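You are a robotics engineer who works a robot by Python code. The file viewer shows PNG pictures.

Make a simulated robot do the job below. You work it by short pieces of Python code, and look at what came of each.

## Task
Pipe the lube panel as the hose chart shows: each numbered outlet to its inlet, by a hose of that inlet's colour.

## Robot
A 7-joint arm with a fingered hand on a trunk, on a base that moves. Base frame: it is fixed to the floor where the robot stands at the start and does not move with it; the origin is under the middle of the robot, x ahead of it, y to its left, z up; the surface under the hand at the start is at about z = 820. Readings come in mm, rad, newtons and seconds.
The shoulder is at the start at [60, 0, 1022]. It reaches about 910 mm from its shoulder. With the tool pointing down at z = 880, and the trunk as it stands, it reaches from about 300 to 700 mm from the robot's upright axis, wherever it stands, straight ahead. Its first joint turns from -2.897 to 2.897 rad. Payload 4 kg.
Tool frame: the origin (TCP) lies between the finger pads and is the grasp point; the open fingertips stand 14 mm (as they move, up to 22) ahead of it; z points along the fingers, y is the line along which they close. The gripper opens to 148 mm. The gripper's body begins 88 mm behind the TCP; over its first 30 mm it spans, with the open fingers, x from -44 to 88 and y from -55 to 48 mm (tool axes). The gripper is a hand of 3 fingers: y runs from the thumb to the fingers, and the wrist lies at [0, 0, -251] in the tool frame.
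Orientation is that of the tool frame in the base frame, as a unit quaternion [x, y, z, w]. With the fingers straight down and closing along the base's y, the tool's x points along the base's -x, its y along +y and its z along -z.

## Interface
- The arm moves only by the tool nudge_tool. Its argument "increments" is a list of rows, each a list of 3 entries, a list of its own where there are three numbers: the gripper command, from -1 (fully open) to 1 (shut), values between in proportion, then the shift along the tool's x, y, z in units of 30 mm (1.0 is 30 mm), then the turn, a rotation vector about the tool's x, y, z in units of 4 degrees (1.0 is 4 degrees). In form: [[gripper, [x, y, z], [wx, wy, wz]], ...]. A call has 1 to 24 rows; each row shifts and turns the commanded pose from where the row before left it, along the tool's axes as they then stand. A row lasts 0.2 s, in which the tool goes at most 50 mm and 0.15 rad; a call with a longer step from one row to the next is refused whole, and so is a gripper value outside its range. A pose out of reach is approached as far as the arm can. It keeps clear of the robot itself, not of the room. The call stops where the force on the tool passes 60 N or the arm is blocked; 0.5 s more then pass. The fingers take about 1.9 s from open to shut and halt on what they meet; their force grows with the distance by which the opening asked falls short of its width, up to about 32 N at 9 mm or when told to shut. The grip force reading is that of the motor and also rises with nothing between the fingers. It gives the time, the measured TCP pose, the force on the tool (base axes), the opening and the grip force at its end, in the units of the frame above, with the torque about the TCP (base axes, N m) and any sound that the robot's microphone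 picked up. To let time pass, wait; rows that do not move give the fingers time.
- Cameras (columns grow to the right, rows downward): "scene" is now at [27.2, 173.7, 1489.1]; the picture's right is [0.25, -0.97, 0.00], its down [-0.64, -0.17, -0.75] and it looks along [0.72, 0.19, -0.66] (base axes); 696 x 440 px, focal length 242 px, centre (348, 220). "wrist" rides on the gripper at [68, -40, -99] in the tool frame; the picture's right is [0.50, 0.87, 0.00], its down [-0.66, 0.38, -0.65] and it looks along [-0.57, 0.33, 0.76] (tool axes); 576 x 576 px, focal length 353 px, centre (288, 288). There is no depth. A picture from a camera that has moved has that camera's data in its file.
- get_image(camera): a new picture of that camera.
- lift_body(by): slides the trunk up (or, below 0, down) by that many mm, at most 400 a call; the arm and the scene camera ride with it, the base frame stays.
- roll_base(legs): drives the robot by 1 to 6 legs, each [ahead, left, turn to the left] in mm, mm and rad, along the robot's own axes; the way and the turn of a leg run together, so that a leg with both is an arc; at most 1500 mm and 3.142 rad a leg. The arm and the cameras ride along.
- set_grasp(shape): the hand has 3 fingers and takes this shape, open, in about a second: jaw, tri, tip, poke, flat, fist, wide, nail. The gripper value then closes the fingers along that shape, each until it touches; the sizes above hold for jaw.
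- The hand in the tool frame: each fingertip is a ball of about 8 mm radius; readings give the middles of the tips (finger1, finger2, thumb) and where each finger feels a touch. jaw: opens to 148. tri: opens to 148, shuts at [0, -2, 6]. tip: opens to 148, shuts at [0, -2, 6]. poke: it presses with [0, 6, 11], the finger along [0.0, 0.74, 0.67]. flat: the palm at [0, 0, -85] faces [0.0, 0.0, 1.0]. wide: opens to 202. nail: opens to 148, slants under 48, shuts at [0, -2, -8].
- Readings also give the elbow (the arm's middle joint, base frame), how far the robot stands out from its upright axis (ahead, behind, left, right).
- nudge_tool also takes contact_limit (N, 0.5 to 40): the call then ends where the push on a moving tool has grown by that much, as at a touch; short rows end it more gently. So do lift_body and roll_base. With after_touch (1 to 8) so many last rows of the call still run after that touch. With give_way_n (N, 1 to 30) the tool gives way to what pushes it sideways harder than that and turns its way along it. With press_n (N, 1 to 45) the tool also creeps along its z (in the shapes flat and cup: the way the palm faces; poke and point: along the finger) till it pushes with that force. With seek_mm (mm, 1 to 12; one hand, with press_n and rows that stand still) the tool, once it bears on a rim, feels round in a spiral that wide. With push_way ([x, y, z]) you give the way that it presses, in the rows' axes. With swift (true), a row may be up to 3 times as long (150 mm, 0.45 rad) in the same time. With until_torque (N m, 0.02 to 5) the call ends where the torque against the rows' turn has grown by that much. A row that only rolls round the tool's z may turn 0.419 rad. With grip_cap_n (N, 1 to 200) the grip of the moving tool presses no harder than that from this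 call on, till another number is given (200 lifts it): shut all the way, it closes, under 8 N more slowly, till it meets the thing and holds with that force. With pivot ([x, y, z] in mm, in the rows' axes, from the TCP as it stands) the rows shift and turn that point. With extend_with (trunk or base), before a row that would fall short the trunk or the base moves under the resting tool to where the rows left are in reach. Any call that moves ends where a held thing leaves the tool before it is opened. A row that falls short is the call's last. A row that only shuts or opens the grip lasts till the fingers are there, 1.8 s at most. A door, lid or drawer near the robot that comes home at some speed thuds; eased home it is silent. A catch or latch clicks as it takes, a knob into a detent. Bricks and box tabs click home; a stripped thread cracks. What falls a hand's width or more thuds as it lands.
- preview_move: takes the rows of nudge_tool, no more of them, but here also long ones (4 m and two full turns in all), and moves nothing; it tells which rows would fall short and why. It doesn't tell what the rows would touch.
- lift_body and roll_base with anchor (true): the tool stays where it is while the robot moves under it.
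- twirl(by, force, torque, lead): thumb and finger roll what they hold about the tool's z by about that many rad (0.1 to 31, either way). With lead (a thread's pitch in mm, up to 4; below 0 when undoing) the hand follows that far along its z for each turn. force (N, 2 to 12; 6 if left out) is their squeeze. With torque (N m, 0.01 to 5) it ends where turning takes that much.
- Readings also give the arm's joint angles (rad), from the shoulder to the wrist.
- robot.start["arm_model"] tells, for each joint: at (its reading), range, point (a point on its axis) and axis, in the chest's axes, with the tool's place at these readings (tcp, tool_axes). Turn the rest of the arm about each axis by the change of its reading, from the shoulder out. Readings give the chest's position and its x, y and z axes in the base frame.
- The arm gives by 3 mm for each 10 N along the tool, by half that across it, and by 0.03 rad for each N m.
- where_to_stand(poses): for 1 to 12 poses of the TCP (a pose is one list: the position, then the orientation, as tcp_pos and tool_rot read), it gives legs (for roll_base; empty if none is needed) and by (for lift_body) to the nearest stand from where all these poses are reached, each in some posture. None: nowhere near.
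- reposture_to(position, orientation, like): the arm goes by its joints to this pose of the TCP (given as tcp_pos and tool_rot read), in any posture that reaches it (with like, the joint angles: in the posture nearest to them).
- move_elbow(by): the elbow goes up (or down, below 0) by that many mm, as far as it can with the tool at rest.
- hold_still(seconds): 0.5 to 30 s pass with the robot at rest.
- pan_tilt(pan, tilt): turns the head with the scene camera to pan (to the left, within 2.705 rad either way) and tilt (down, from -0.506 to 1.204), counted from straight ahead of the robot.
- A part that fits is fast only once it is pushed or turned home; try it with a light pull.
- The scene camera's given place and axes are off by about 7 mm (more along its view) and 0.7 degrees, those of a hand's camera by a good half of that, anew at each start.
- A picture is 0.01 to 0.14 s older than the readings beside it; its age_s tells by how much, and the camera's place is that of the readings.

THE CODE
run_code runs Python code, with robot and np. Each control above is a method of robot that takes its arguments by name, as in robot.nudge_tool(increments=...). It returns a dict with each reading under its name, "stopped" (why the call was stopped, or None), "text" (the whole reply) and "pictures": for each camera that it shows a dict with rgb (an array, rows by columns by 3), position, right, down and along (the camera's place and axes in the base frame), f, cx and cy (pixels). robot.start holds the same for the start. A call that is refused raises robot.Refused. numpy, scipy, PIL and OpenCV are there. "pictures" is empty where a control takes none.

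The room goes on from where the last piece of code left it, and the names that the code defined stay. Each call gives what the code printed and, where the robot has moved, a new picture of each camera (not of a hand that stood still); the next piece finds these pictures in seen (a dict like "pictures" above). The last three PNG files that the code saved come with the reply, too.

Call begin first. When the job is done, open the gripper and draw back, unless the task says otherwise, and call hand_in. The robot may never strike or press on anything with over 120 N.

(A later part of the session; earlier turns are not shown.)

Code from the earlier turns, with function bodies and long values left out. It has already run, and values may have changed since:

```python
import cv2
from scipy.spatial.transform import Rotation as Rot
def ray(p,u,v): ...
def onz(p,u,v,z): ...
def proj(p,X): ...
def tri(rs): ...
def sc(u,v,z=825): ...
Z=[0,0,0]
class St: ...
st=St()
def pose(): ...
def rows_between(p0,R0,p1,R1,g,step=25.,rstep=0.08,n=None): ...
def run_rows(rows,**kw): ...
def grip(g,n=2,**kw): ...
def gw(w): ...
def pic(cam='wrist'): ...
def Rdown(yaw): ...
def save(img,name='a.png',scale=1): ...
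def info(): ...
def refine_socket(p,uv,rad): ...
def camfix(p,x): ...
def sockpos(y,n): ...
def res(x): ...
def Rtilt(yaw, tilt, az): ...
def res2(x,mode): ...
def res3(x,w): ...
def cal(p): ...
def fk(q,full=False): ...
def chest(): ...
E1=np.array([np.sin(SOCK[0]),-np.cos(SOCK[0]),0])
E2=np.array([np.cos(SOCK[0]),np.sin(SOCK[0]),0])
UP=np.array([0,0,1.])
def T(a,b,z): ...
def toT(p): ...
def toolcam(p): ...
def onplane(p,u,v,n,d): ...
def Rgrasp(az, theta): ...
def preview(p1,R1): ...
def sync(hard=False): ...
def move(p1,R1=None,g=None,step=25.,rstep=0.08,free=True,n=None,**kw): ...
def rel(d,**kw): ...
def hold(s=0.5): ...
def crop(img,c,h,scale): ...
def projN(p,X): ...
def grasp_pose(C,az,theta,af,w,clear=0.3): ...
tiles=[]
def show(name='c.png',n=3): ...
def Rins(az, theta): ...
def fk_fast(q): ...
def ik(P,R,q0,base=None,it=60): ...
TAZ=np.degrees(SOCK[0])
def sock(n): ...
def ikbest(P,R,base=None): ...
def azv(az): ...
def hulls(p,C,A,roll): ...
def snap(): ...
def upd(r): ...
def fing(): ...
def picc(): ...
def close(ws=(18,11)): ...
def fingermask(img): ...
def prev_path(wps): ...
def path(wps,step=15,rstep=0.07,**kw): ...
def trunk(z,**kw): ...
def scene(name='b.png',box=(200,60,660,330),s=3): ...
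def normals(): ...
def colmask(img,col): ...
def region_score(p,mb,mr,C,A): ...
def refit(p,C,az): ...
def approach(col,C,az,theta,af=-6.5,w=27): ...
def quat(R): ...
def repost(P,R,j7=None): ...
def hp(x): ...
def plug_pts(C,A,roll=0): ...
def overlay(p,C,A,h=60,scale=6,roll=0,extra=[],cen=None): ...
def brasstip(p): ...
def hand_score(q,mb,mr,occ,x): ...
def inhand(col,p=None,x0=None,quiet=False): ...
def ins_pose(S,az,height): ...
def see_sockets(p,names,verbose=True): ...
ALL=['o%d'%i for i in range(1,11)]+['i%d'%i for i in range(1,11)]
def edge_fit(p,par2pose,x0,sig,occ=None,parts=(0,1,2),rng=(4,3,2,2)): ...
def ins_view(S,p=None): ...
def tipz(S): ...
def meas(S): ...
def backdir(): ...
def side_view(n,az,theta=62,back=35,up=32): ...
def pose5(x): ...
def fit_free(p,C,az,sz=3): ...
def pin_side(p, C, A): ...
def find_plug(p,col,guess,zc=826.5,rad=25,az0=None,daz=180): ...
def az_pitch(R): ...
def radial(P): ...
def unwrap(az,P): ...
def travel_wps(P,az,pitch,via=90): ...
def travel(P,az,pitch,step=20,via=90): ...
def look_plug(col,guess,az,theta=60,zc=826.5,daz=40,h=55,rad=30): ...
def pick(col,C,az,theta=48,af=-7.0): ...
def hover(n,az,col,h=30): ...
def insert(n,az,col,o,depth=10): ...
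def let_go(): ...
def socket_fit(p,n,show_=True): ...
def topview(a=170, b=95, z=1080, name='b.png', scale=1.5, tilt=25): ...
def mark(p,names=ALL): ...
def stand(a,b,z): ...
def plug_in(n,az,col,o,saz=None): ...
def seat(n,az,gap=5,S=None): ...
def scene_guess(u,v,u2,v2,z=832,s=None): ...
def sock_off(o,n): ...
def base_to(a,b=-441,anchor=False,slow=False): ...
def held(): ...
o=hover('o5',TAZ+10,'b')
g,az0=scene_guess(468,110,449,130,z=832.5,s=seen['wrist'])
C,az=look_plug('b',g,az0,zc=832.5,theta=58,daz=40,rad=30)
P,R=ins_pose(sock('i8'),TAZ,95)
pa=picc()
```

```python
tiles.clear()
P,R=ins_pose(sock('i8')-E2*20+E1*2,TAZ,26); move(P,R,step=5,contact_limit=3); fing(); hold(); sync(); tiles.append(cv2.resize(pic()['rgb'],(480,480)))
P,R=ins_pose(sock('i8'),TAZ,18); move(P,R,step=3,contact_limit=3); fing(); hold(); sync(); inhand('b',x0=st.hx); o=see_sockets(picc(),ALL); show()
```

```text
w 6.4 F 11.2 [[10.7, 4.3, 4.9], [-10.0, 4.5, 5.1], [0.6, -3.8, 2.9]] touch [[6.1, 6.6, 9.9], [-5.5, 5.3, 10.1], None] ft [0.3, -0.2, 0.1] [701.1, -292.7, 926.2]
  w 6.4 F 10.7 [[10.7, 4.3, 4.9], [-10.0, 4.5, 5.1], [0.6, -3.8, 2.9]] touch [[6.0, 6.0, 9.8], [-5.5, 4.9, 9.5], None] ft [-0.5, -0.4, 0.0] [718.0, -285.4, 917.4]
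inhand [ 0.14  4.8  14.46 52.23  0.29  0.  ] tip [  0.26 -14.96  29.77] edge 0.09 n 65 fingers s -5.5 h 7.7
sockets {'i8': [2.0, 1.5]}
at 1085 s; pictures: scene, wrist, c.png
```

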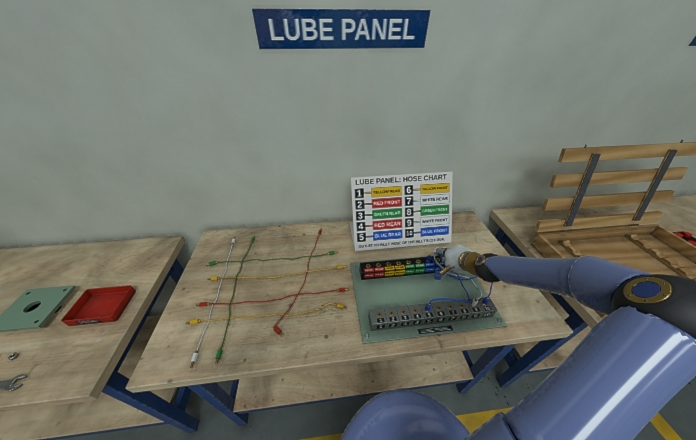

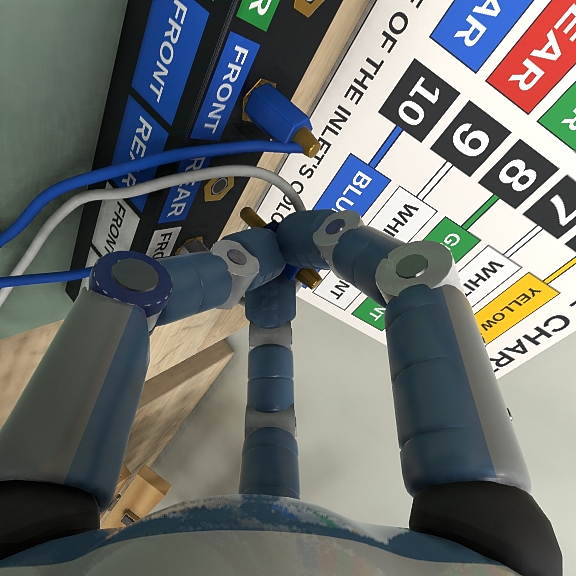

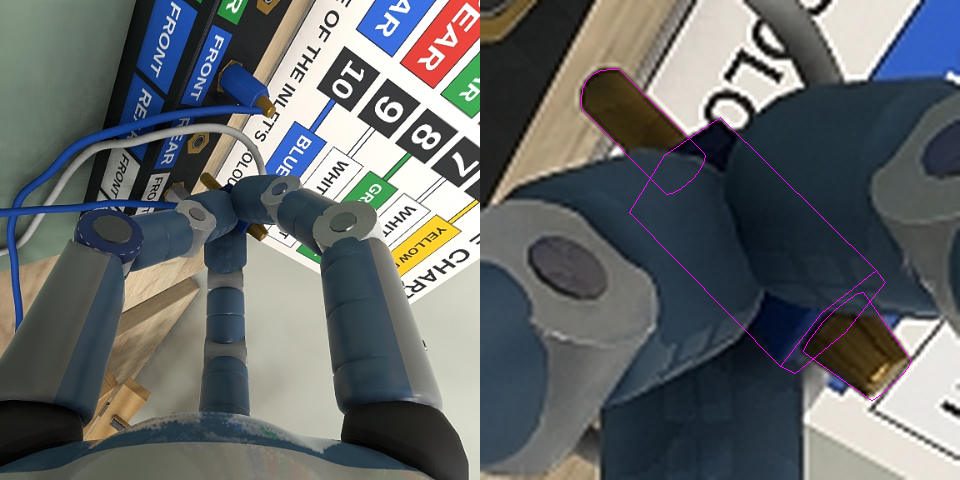

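```python
tiles.clear(); plug_in('i8',TAZ,'b',o); show(n=4); print(st.r['joint angles'])
```

```text
inhand [-0.03  4.62 14.98 50.84 -0.67  0.24] tip [ -0.32 -14.77  30.77] edge 0.23 n 65 fingers s -6.1 h 7.9
   depth 0.1 [-0.14, 0.46, 0.17];   depth 1.0 [0.0, 0.87, 2.51];   depth 0.6 [-0.81, 0.55, 5.3];
  w 6.4 F 10.9 [[10.7, 4.7, 4.8], [-10.7, 5.1, 4.7], [0.1, -2.2, 3.2]] touch [[6.8, 6.9, 9.9], [-5.6, 6.1, 8.3], None] ft [-0.2, 0.0, 6.1] [720.3, -287.0, 899.1]
Traceback (most recent call last):
  File "code80", line 2, in <module>
    tiles.clear(); plug_in('i8',TAZ,'b',o); show(n=4); print(st.r['joint angles'])
                   ~~~~~~~^^^^^^^^^^^^^^^^
  File "code66", line 18, in plug_in
    if d<7: show(); raise RuntimeError('not in')
                    ^^^^^^^^^^^^^^^^^^^^^^^^^^^^
RuntimeError: not in
at 1090 s; pictures: scene, wrist, c.png
```

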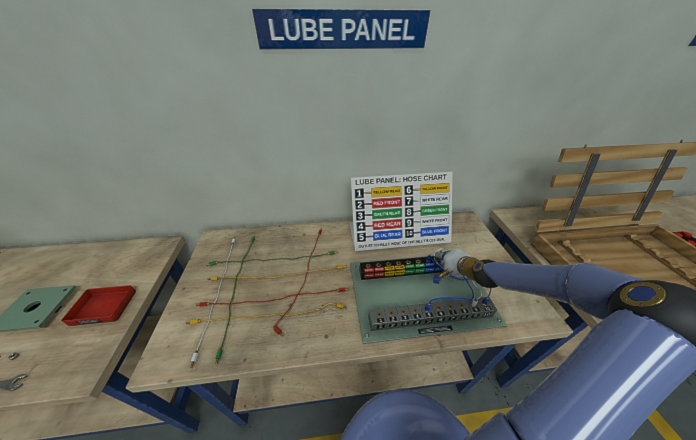

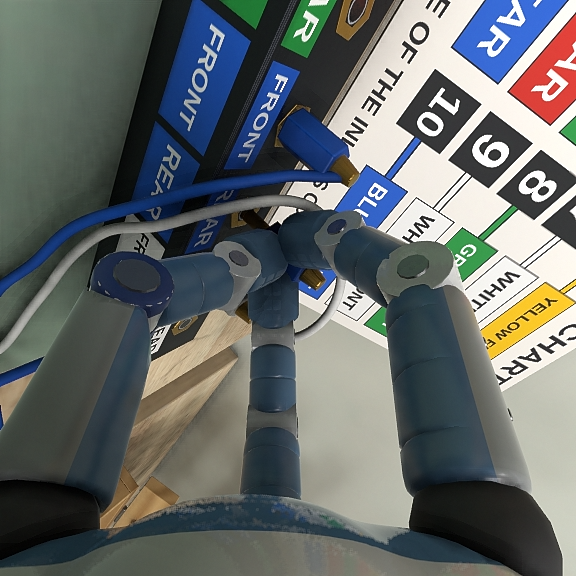

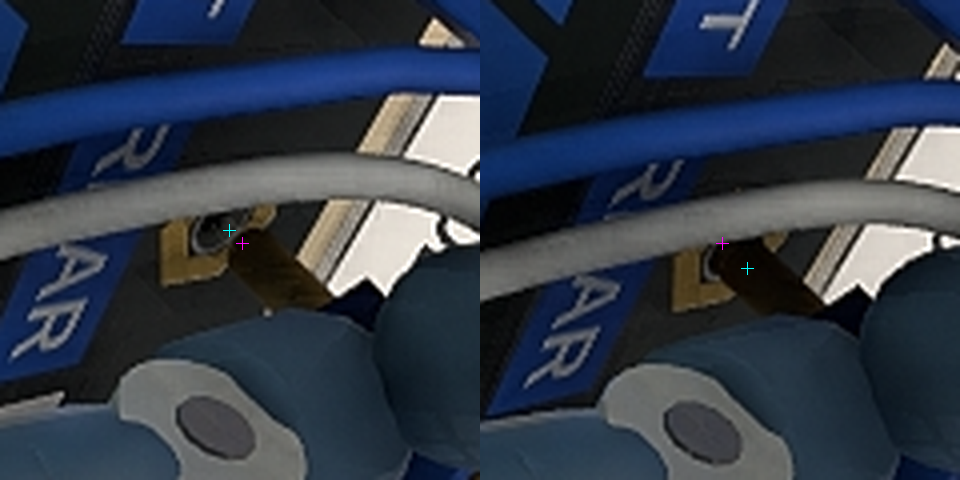

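```python
def push_in(S,depth=10):
    for k in range(9):
        r=run_rows(rows_between(st.cp,st.cR,st.cp-UP*2,st.cR,st.g,n=2)+[[st.g,Z,Z]]*2); st.cp=st.cp-UP*2
        d=-meas(S)[2]; F=r.get('mean force') or r['ft_force']; print('  %.1f/%.1f'%(d,F[2]),end=';')
        if r['stopped']: sync(True); break
        if d>=depth or (F[2]>3.5 and d<2.2) or F[2]>8: break
    print(F); return d,F
tiles.clear(); rel(UP*9,step=2,free=False); hold(); sync(); inhand('b',x0=st.hx,quiet=True)
S=sock('i8')+0.7*E1-0.4*E2; st.S=S
P,R=ins_pose(S,TAZ,2); move(P,R,step=2,free=False); hold(); ins_view(S)
d,F=push_in(S); ins_view(S); fing()
if d>7: let_go(); seat('i8',TAZ)
show(n=4)
```

```text
inhand [ 0.15  4.64 15.3  54.62  1.13  0.19] tip [  0.64 -15.74  29.78] edge 0.27 n 59 fingers s -5.9 h 8.3
  0.2/-0.5;  0.8/0.4;  1.0/4.2;[-0.47, 0.59, 4.24]
  w 6.4 F 10.8 [[11.0, 5.2, 4.3], [-10.7, 5.1, 4.7], [-0.3, -2.9, 3.7]] touch [[6.4, 6.8, 9.7], [-4.5, 5.6, 8.8], None] ft [-0.4, 0.2, 4.0] [719.0, -286.0, 898.0]
at 1096 s; pictures: scene, wrist, c.png
```

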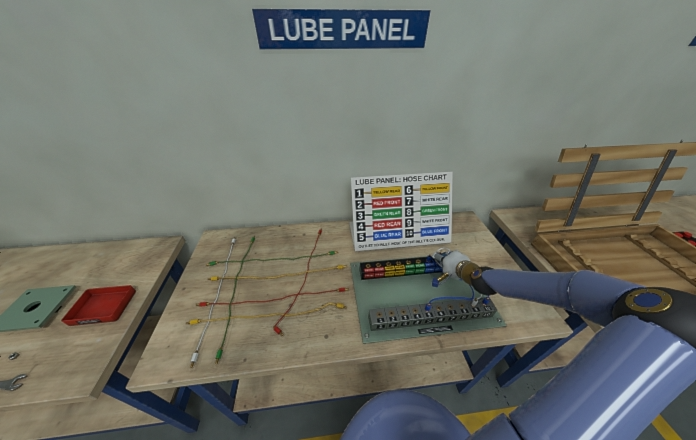

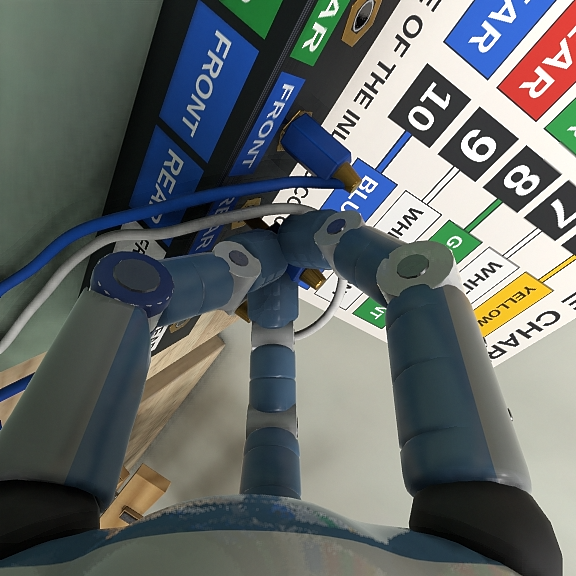

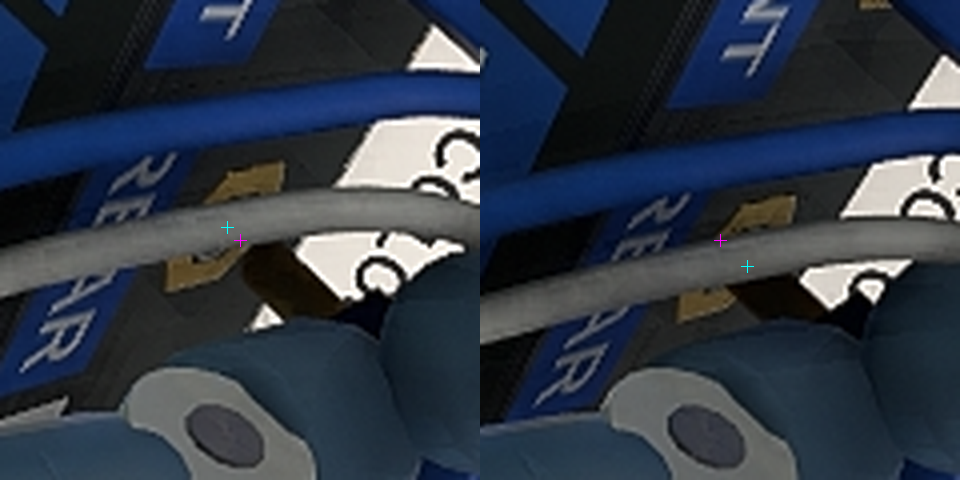

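```python
tiles.clear(); rel(UP*26,step=3,free=False); hold(); sync(True); hold(); sync(); fing()
p=pic(); inhand('b',p=p); inhand('b',p=p,x0=st.hx); o=see_sockets(picc(),ALL); show()
```

```text
w 6.4 F 11.0 [[11.5, 3.4, 5.3], [-10.7, 5.1, 4.7], [-0.5, -3.5, 2.7]] touch [[6.5, 6.5, 9.8], [-4.7, 4.5, 8.0], None] ft [-0.6, -0.1, -0.3] [718.7, -287.0, 921.8]
inhand [-0.04  5.73 14.72 50.78 -1.35  0.17] tip [ -0.63 -13.63  30.52] edge 0.23 n 63 fingers s -5.0 h 8.5
inhand [-0.03  5.73 14.7  50.73 -1.39  0.23] tip [ -0.64 -13.62  30.52] edge 0.21 n 63 fingers s -5.0 h 8.4
sockets {}
at 1100 s; pictures: scene, wrist, c.png
```

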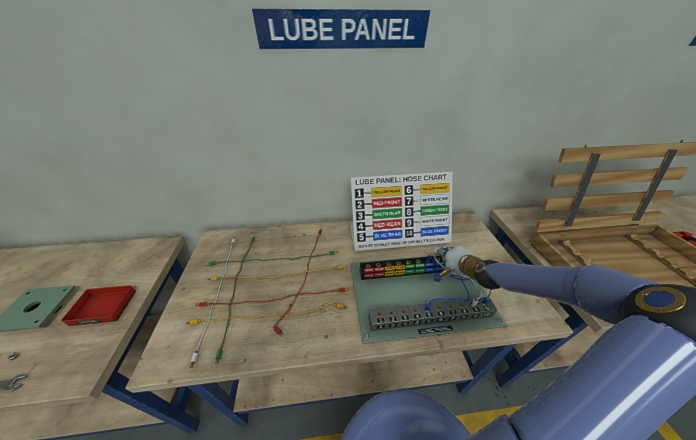

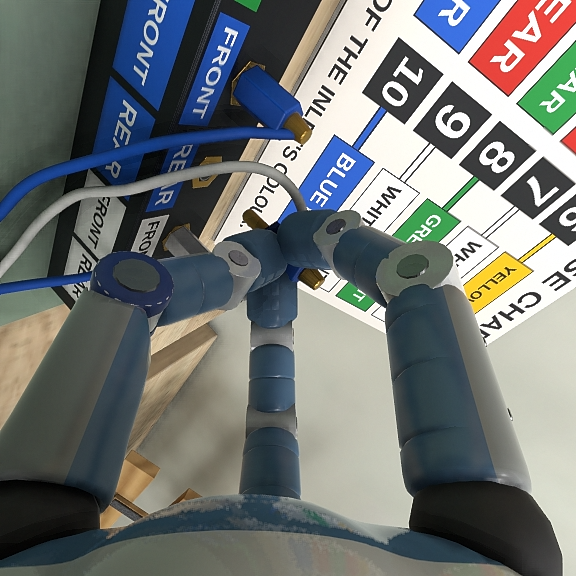

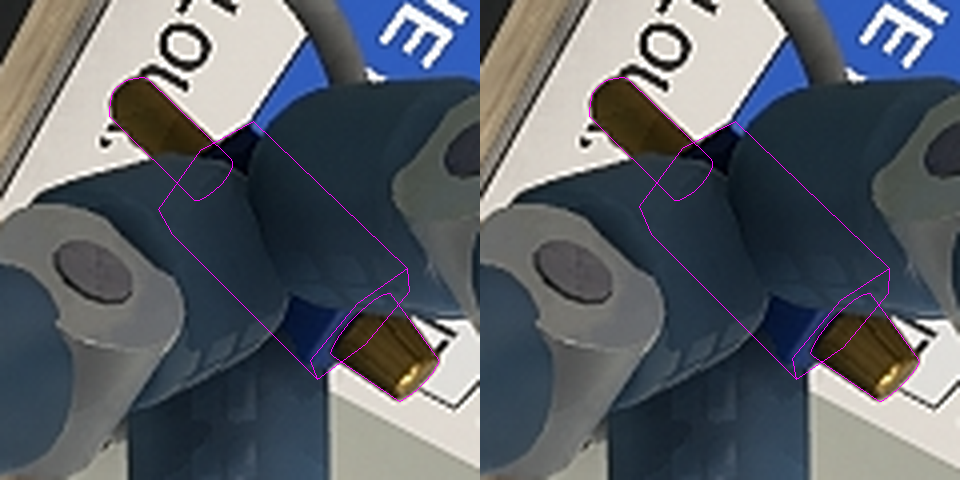

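```python
tiles.clear(); S=sock('i8')+0.8*E1-0.4*E2; st.S=S
P,R=ins_pose(S,TAZ,14); move(P,R,step=4); hold(); sync(); ins_view(S); o=see_sockets(picc(),ALL)
P,R=ins_pose(S,TAZ,2); move(P,R,step=2); hold(); sync(); ins_view(S)
d,F=push_in(S); ins_view(S); fing()
if d>7: let_go(); seat('i8',TAZ)
show(n=3)
```

```text
sockets {}
  -0.1/0.0;  2.6/0.9;  4.1/1.8;  5.7/4.4;  7.5/3.0;  7.7/5.2;  8.9/7.6;  10.8/8.1;[0.48, -0.34, 8.05]
  w 6.4 F 11.2 [[11.6, 6.2, 4.9], [-10.2, 6.1, 4.6], [-0.5, -1.6, 2.7]] touch [[6.5, 6.7, 10.5], [-4.8, 7.2, 8.7], None] ft [0.8, -0.6, 8.2] [717.0, -285.5, 887.9]
at [266.44 189.67 943.83] q [0.265, 1.016, 0.3, 0.85, -0.264, 1.306, -0.304] w 27.3 F 0.0 ft [-0.2, 0.5, 0.5]
  >> heard: snap
  seat i8 42.7/5 41.9/6 40.6/7 41.1/9 39.0/11 36.8/12 36.8/11* 36.4/12 35.4/17 35.2/19 35.0/21 35.3/24 [1.68, -1.58, 23.91] w 4.7 tips z 5.7
at 1137 s; pictures: scene, wrist, c.png
```

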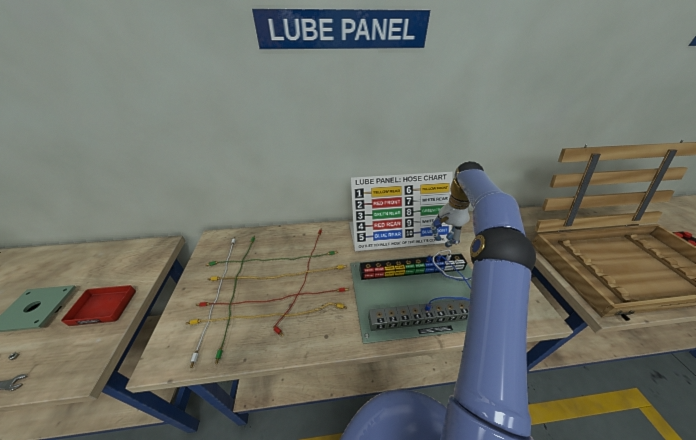

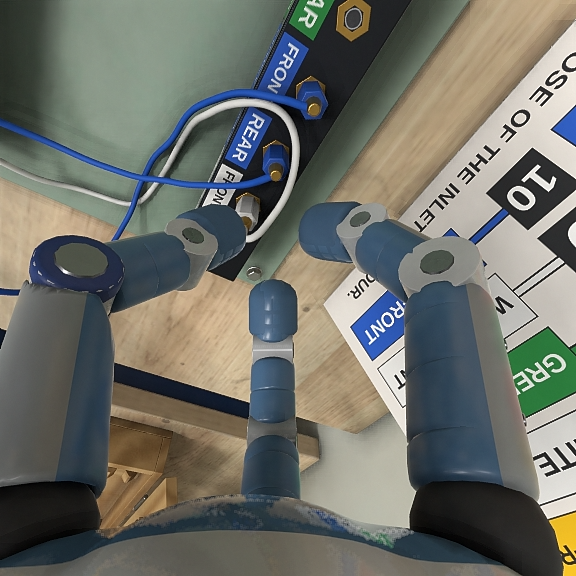

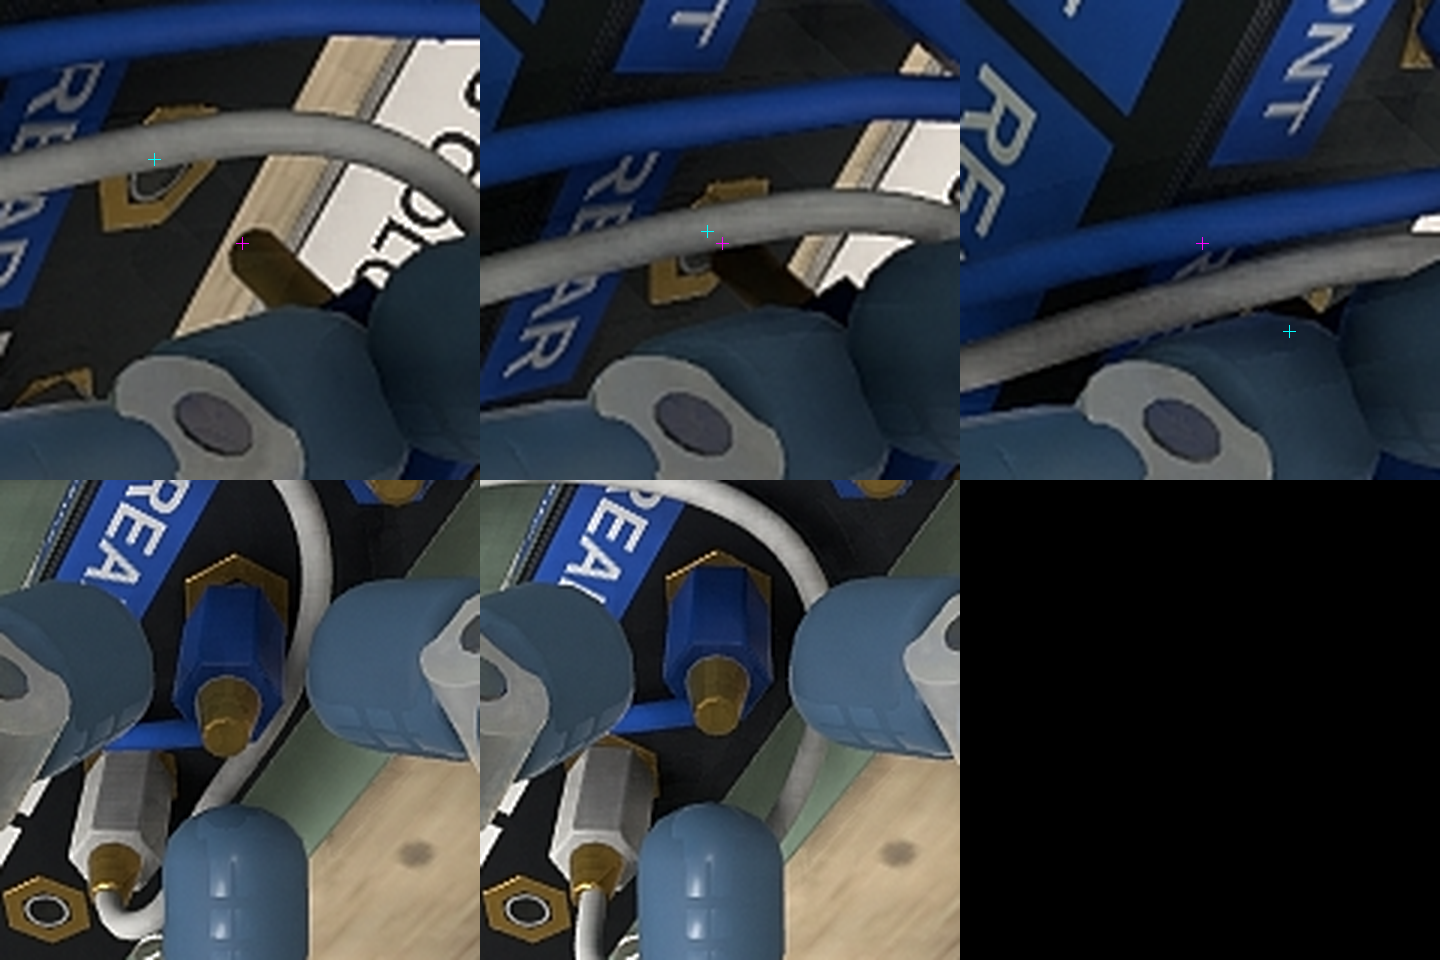

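```python
PRI={'i':np.array([0.7,-0.4]),'o':np.array([0.3,0.7])}
def sock_off(o,n):
    v=[x for k,x in o.items() if k[0]==n[0] and abs(int(k[1:])-int(n[1:]))<=2]
    m=PRI[n[0]]
    if v: m=m+0.5*np.clip(np.median(v,0)-m,-1.2,1.2)
    return m[0]*E1+m[1]*E2
def insert(n,az,col,o,depth=10):
    S=sock(n)+sock_off(o,n); st.S=S
    P,R=ins_pose(S,az,12); move(P,R,step=6); hold(); sync()
    P,R=ins_pose(S,az,2); move(P,R,step=3); hold(); sync(); ins_view(S)
    d,F=push_in(S,depth); fing()
    if d<7: ins_view(S)
    return d,F
def pick(col,C,az,theta=48,af=-7.0):
    P,R=grasp_pose(C,az,theta,af,27)
    if np.degrees(Rot.from_matrix(st.cR.T@R).magnitude())>45: raise RuntimeError('turn too big')
    grip(gw(27),n=1,grip_cap_n=3); path([(P+UP*22,R)],step=10); sync()
    move(P+UP*5,step=6); hold(); sync()
    C,az=refit(picc(),C,az); st.refit_tile=tiles.pop()
    P,R=grasp_pose(C,az,theta,af,20)
    move(P+UP*4,R,step=4,free=False); grip(gw(20))
    r=move(P-UP*4,step=1,contact_limit=3,free=False); print('  contact dz %.1f'%(st.cp[2]-P[2]),r.get('touch'))
    if st.cp[2]-P[2]>2.0:
        r=move(P-UP*4,step=1,contact_limit=3,free=False); print('  again dz %.1f'%(st.cp[2]-P[2]),r.get('touch'))
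    rel([0,0,-1.5],g=1.0,n=4,free=False); grip(1.0,n=2); grip(1.0,n=2,grip_cap_n=6); fing()
    z=st.cp+UP*16; r=move(z,step=2)
    if r['stopped']: move(z,step=2)
    grip(1.0,n=3,grip_cap_n=12); hold(2); fing(); sync()
    t=st.r.get('touch') or [None]*3
    inhand(col)
    if t[0] is None or t[1] is None or st.r['finger_force']<9: show(); raise RuntimeError('not held well')
tiles.clear(); g,az0=scene_guess(219,355,222,340,z=826)
rel(UP*60-E2*80,step=15); travel(T(-130,0,1080),195,80); trunk(1130)
base_to(-330)
C,az=look_plug('g',g,az0,theta=58,rad=40); pick('g',C,az); show()
```

```text
guess [-483.09  -46.22  826.  ] 199.83439981478259
at [-129.93   -0.15 1080.28] q [-0.201, 0.332, 0.504, 1.634, -0.093, 1.375, 0.457] w 25.1 F 0.1 ft [0.6, 0.8, 0.6]
base [-337.11 -440.49] -0.002 tcp [-464.21   -1.51 1112.6 ] q [-0.182, 0.333, 0.532, 1.63, -0.098, 1.382, 0.464]
at [-484.    -38.1   881.15] q [-0.318, 0.902, 0.438, 1.611, -0.169, 1.23, 0.454] w 25.1 F 0.0 ft [0.6, 0.3, 0.4]
plug g T [-474.2  -43.4  826.5] az 194.2 score 0.90 pin 1.00/0.00 edge 0.12 n 135
at [-473.93  -39.08  862.24] q [-0.279, 1.045, 0.419, 1.471, -0.105, 1.372, 0.442] w 27.0 F 0.1 ft [0.2, -0.9, -0.1]
  refit [0.02 0.52 0.  ] daz 0.4 edge 0.27 n 132
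STOPPED: stopped in row 8: the force on the tool changed by as much as was asked; the commanded pose now lies on the ro
  contact dz 0.9 [[12.0, 12.3, 14.8], [-12.3, 12.1, 15.3], None]
  w 5.9 F 5.3 [[12.0, 6.0, 5.2], [-11.7, 4.7, 6.3], [0.2, -7.1, 6.2]] touch [[6.5, 7.6, 7.2], [-6.9, 6.8, 7.4], [-0.1, -3.6, 11.3]] ft [-0.2, -0.7, 5.0] [315.5, 371.5, 839.4]
  w 5.3 F 11.5 [[11.1, 3.8, 5.0], [-9.9, 4.0, 5.6], [-0.2, -2.8, 4.2]] touch [[6.1, 5.9, 9.6], [-5.3, 6.0, 10.1], None] ft [0.0, -0.4, 0.6] [314.7, 371.6, 852.1]
inhand [-0.09  4.57 14.74 47.83 -1.29 -0.01] tip [ -0.65 -13.96  31.52] edge 0.23 n 71 fingers s -5.9 h 7.4
at 1168 s; pictures: scene, wrist, c.png
```

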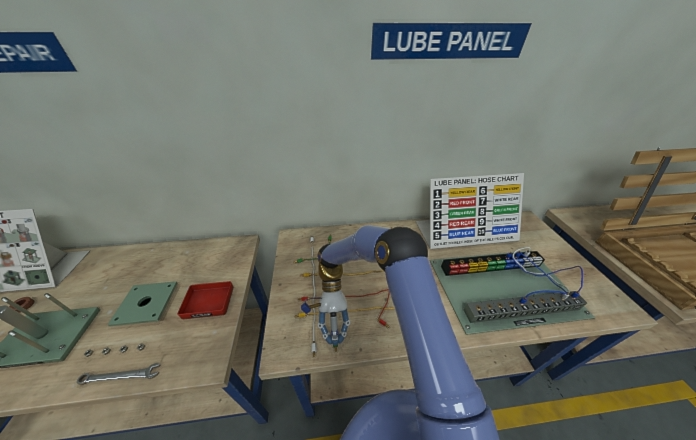

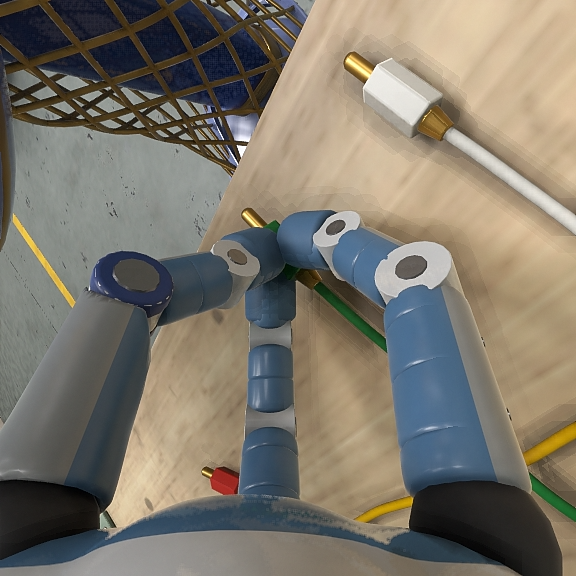

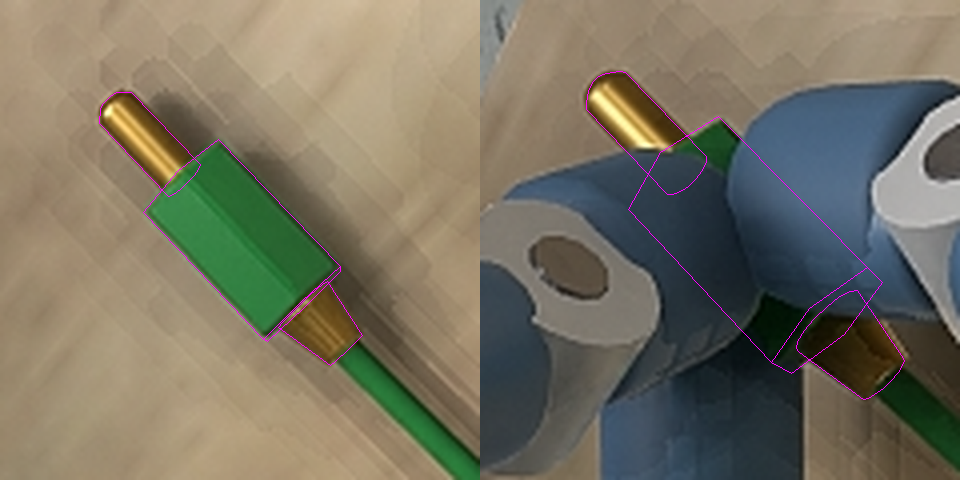

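```python
tiles.clear()
path([(T(-478,10,950),Rgrasp(175,55)),(T(-490,160,1100),Rgrasp(115,46)),(T(-500,270,1260),Rgrasp(80,32)),(T(-500,255,1355),Rgrasp(78,28))],step=9); held(); hold(1)
path([(T(-400,105,1355),Rgrasp(90,34))],step=8); held(); fing()
upd(robot.pan_tilt(pan=0.15,tilt=0.7)); s=scene('b.png',box=(200,100,600,400),s=2)
```

```text
at [-499.77  255.16 1354.74] q [-0.117, 0.635, 0.284, 0.766, 0.782, 1.218, 2.009] w 5.2 F 12.0 ft [-0.4, 0.5, -0.2]
at [-400.01  105.16 1355.24] q [0.216, 0.295, 0.304, 1.223, 0.883, 1.553, 1.663] w 5.2 F 11.3 ft [-0.4, 0.1, -1.6]
  w 5.2 F 11.3 [[11.1, 3.8, 5.0], [-9.9, 4.0, 5.6], [-0.1, -2.3, 3.8]] touch [[4.8, 5.3, 9.6], [-6.1, 6.8, 10.1], None] ft [-0.4, 0.1, -1.6] [473.4, 338.1, 1356.2]
at 1192 s; pictures: scene, wrist, b.png
```

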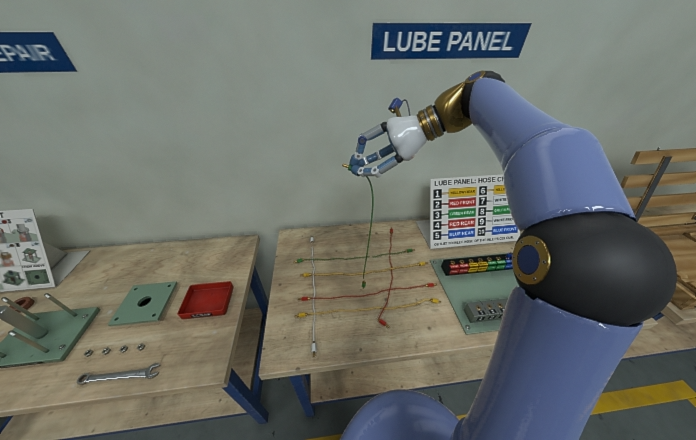

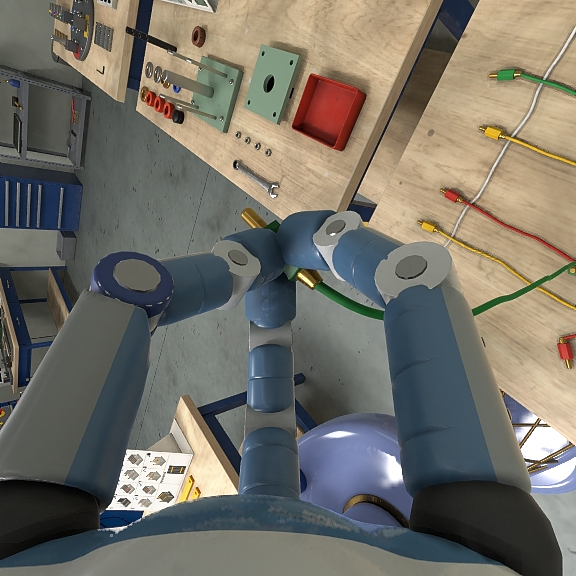

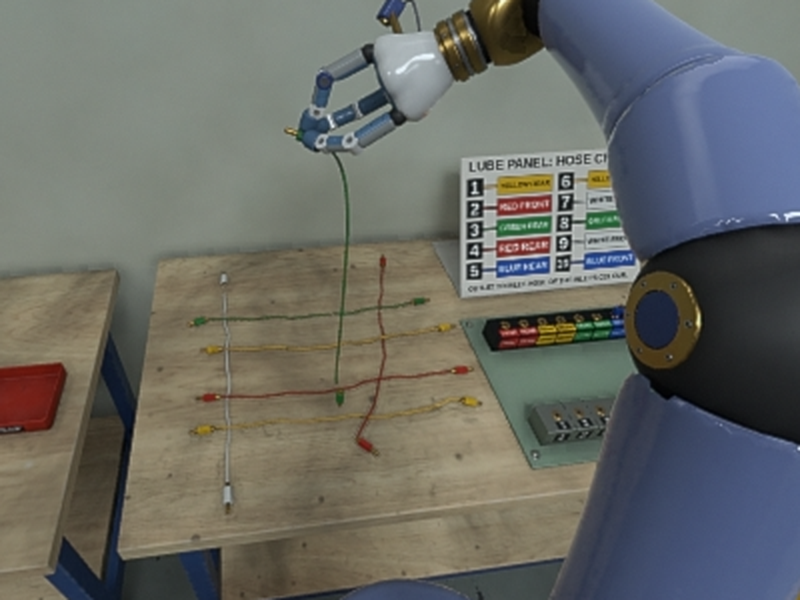

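```python
tiles.clear()
base_to(-100,slow=True); held()
path([(T(-70,105,1350),Rgrasp(95,36))],step=7); hold(2)
path([(T(-68,105,1305),Rgrasp(98,40)),(T(-30,102,1265),Rgrasp(104,44)),(T(50,95,1200),Rgrasp(118,56)),(T(150,85,1080),Rgrasp(155,82)),(T(150,40,1000),Rgrasp(200,110)),(T(100,10,975),Rgrasp(205,122))],step=8); held()
upd(robot.pan_tilt(pan=0.0,tilt=0.8))
base_to(-215,-520,anchor=True); trunk(1050,anchor=True); held()
o=hover('o3',TAZ+10,'g'); fing(); show()
```

```text
base [ -97.41 -441.22] -0.0 tcp [-164.71  105.57 1354.6 ] q [0.215, 0.297, 0.304, 1.22, 0.883, 1.555, 1.663]
at [ -69.72  104.32 1350.2 ] q [0.319, 0.476, 0.265, 0.948, 0.843, 1.815, 1.595] w 5.2 F 11.8 ft [1.1, 0.1, -0.3]
at [100.1   10.03 974.82] q [1.182, 0.41, 0.892, 2.297, 0.436, 0.201, -1.239] w 5.2 F 11.8 ft [0.5, 0.3, -0.1]
base [-215.86 -518.79] -0.0 tcp [100.52  11.27 975.4 ] q [0.915, 0.648, 0.569, 1.777, 0.248, 0.461, -1.134]
at [ 78.12 -13.35 929.9 ] q [1.363, 0.716, 0.974, 2.016, 0.574, 0.29, -1.614] w 5.2 F 12.0 ft [0.2, 0.5, 0.1]
inhand [ 0.25  4.48 14.52 50.01  0.14  0.08] tip [  0.32 -14.68  30.58] edge 0.18 n 67 fingers s -5.5 h 7.4
  shift [ 0.34 -0.09 -0.23  2.19]
sockets {'o2': [0.75, 1.25], 'o3': [1.0, 1.25], 'o4': [1.25, 1.0]}
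  w 5.2 F 11.8 [[11.1, 3.8, 5.0], [-9.9, 4.0, 5.6], [-0.1, -2.3, 3.8]] touch [[6.2, 5.3, 10.2], [-5.6, 5.1, 9.6], None] ft [0.0, 0.1, 0.3] [487.4, -153.6, 928.8]
at 1235 s; pictures: scene, wrist, c.png
```

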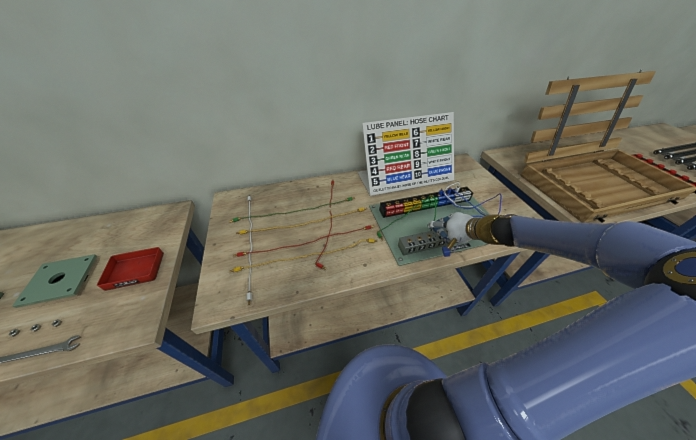

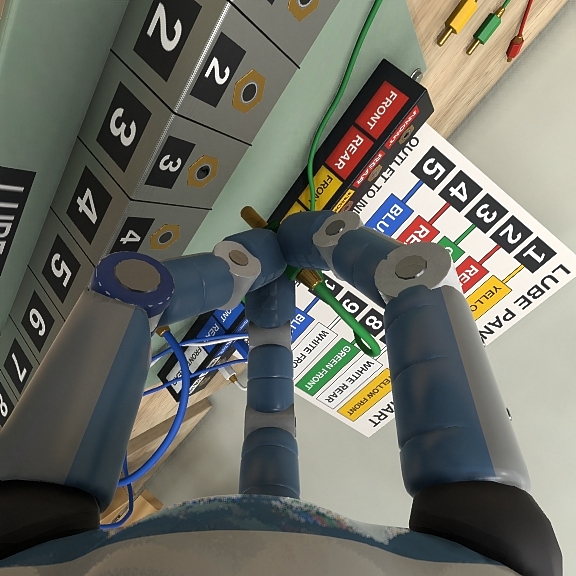

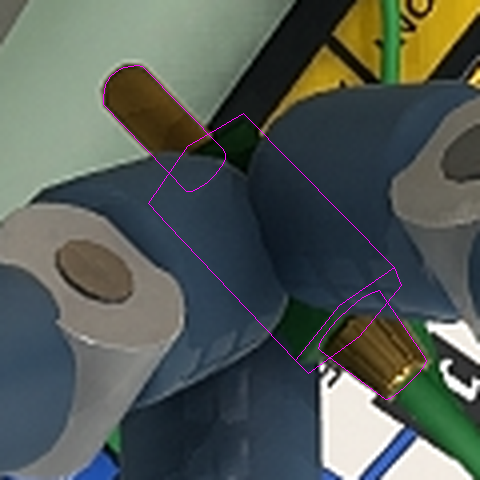

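```python
tiles.clear(); plug_in('o3',TAZ+10,'g',o); show(n=3)
rel(UP*80,step=12); trunk(1100)
```

```text
1.7/-0.1;  2.1/0.0;  3.7/1.9;  5.5/4.0;  7.1/4.0;  8.7/5.3;  9.8/6.8;  11.4/8.7;[-0.41, 0.34, 8.74]
  w 5.2 F 12.2 [[11.5, 6.0, 5.1], [-9.4, 6.3, 5.1], [-0.5, -0.3, 3.6]] touch [[5.6, 8.7, 10.1], [-6.9, 7.1, 10.7], None] ft [-1.3, 0.4, 9.2] [487.6, -156.6, 888.3]
at [ 76.97   0.75 943.75] q [0.363, 0.646, 0.143, 1.368, -0.098, 1.136, -0.478] w 26.2 F 0.1 ft [0.0, 0.0, 0.7]
  >> heard: snap
  seat o3 42.8/5 41.5/5 41.9/7 41.4/9 41.1/11 37.0/10* 36.1/10 36.8/14 36.6/16 35.7/21 35.5/23 [-1.74, 2.6, 22.86] w 4.2 tips z 5.7
at 1274 s; pictures: scene, wrist, c.png
```

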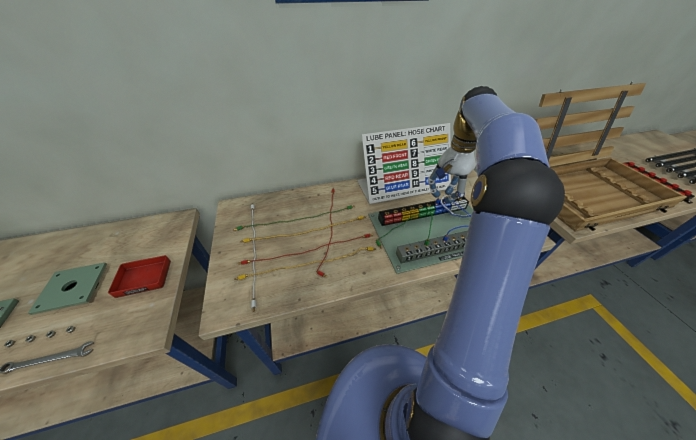

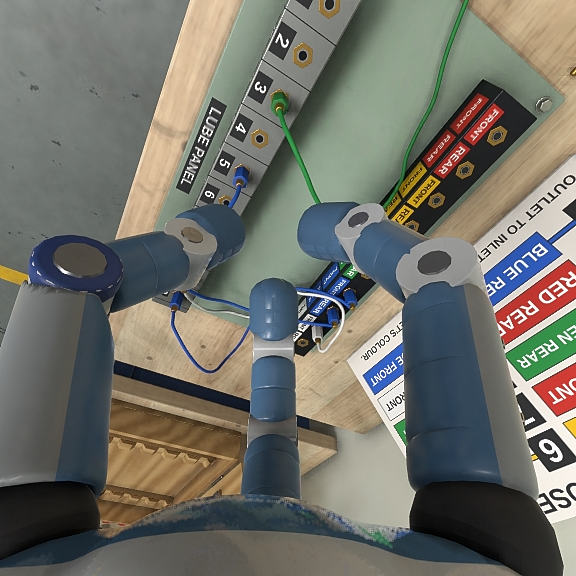

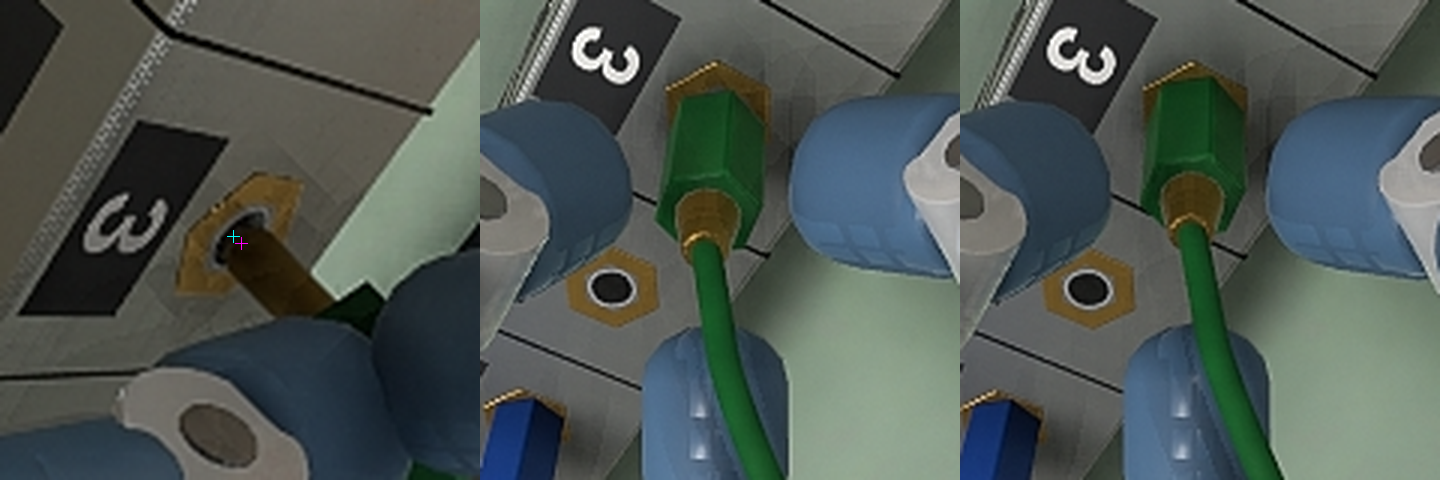

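```python
tiles.clear(); g,az0=scene_guess(379,242,378,235,z=830)
base_to(-60,-441,anchor=True)
C,az=look_plug('g',g,150,zc=830,theta=62,daz=180,rad=50,h=75); show()
```

```text
guess [-82.85  83.21 830.  ] 181.45621074800164
base [ -63.48 -439.77] 0.006 tcp [  73.88    1.35 1108.7 ] q [0.218, 0.145, 0.201, 1.752, -0.031, 1.248, -0.279]
at [ -77.35   88.78 1020.33] q [-0.059, 0.62, 0.232, 1.382, 0.112, 1.403, 0.761] w 24.0 F 0.0 ft [-0.2, -0.4, 0.5]
at [-76.94  89.06 904.92] q [-0.026, 0.864, 0.23, 1.37, 0.152, 1.292, 0.672] w 24.0 F 0.0 ft [0.1, 0.5, 0.3]
plug g T [-75.61  80.94 830.  ] az 202.1 score 0.74 pin 0.80/0.00 edge 0.27 n 113
at 1287 s; pictures: scene, wrist, c.png
```

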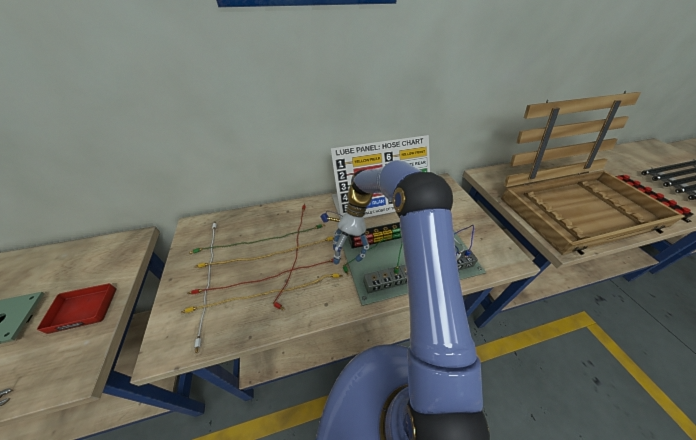

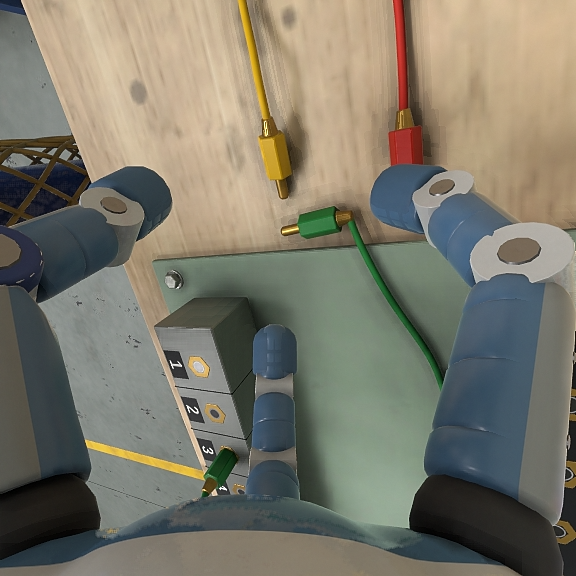

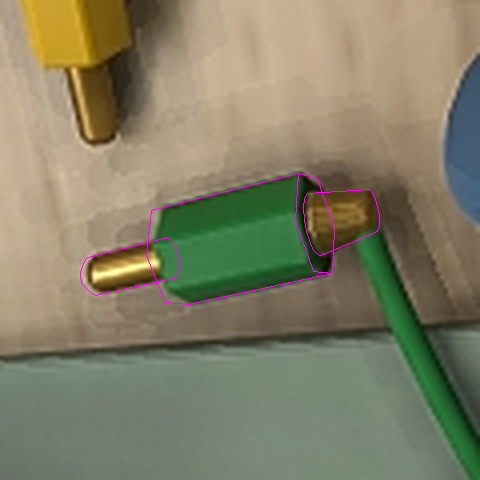

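```python
p=picc(); pts=[onz(p,u,v,828.3) for u,v in [(362,250),(378,282),(398,314),(420,346)]]; print([toT(x) for x in pts])
H=pts[1]; d=pts[2]-pts[0]; haz=np.degrees(np.arctan2(d[1],d[0])); print(haz)
grip(gw(2),n=2,grip_cap_n=5)
R=Rgrasp(haz+180,90); P=H+azv(haz)*9      # thumb (9 mm to the plug's side) over the hose point
path([(np.r_[P[:2],900],R),(np.r_[P[:2],852],R)],step=10); tiles.clear(); snap()
move(np.r_[P[:2],838],step=1,contact_limit=2.5,free=False); fing(); snap(); print(st.cp)
rel(-UP*0.7,free=False); rel(azv(TAZ-100)*75,step=3,free=False); fing(); snap()
rel(UP*70,step=8); grip(gw(80),n=1); show()
```

```text
[array([-58.12, 102.24, 828.3 ]), array([-38.94, 108.89, 828.3 ]), array([-19.01, 118.01, 828.3 ]), array([  1.45, 128.49, 828.3 ])]
-52.487840637920456
at [-30.55 112.26 852.14] q [-0.243, 0.74, -0.014, 1.686, 0.017, 0.71, 1.141] w 0.1 F 5.3 ft [-0.8, 0.1, -0.5]
STOPPED: stopped in row 10: the force on the tool changed by as much as was asked; the commanded pose now lies on the r
  w 0.1 F 5.6 [[6.0, 3.7, 7.1], [-7.1, 4.6, 5.3], [-0.6, -6.4, 7.5]] touch None ft [0.3, 1.5, 0.0] [578.5, -14.7, 844.6]
[578.5 -14.7 844.6]
  w 0.1 F 4.6 [[5.0, 3.7, 6.8], [-7.1, 4.6, 5.3], [0.0, -5.3, 7.2]] touch None ft [-1.0, 0.6, 1.2] [585.2, -89.1, 843.8]
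at 1306 s; pictures: scene, wrist, c.png
```

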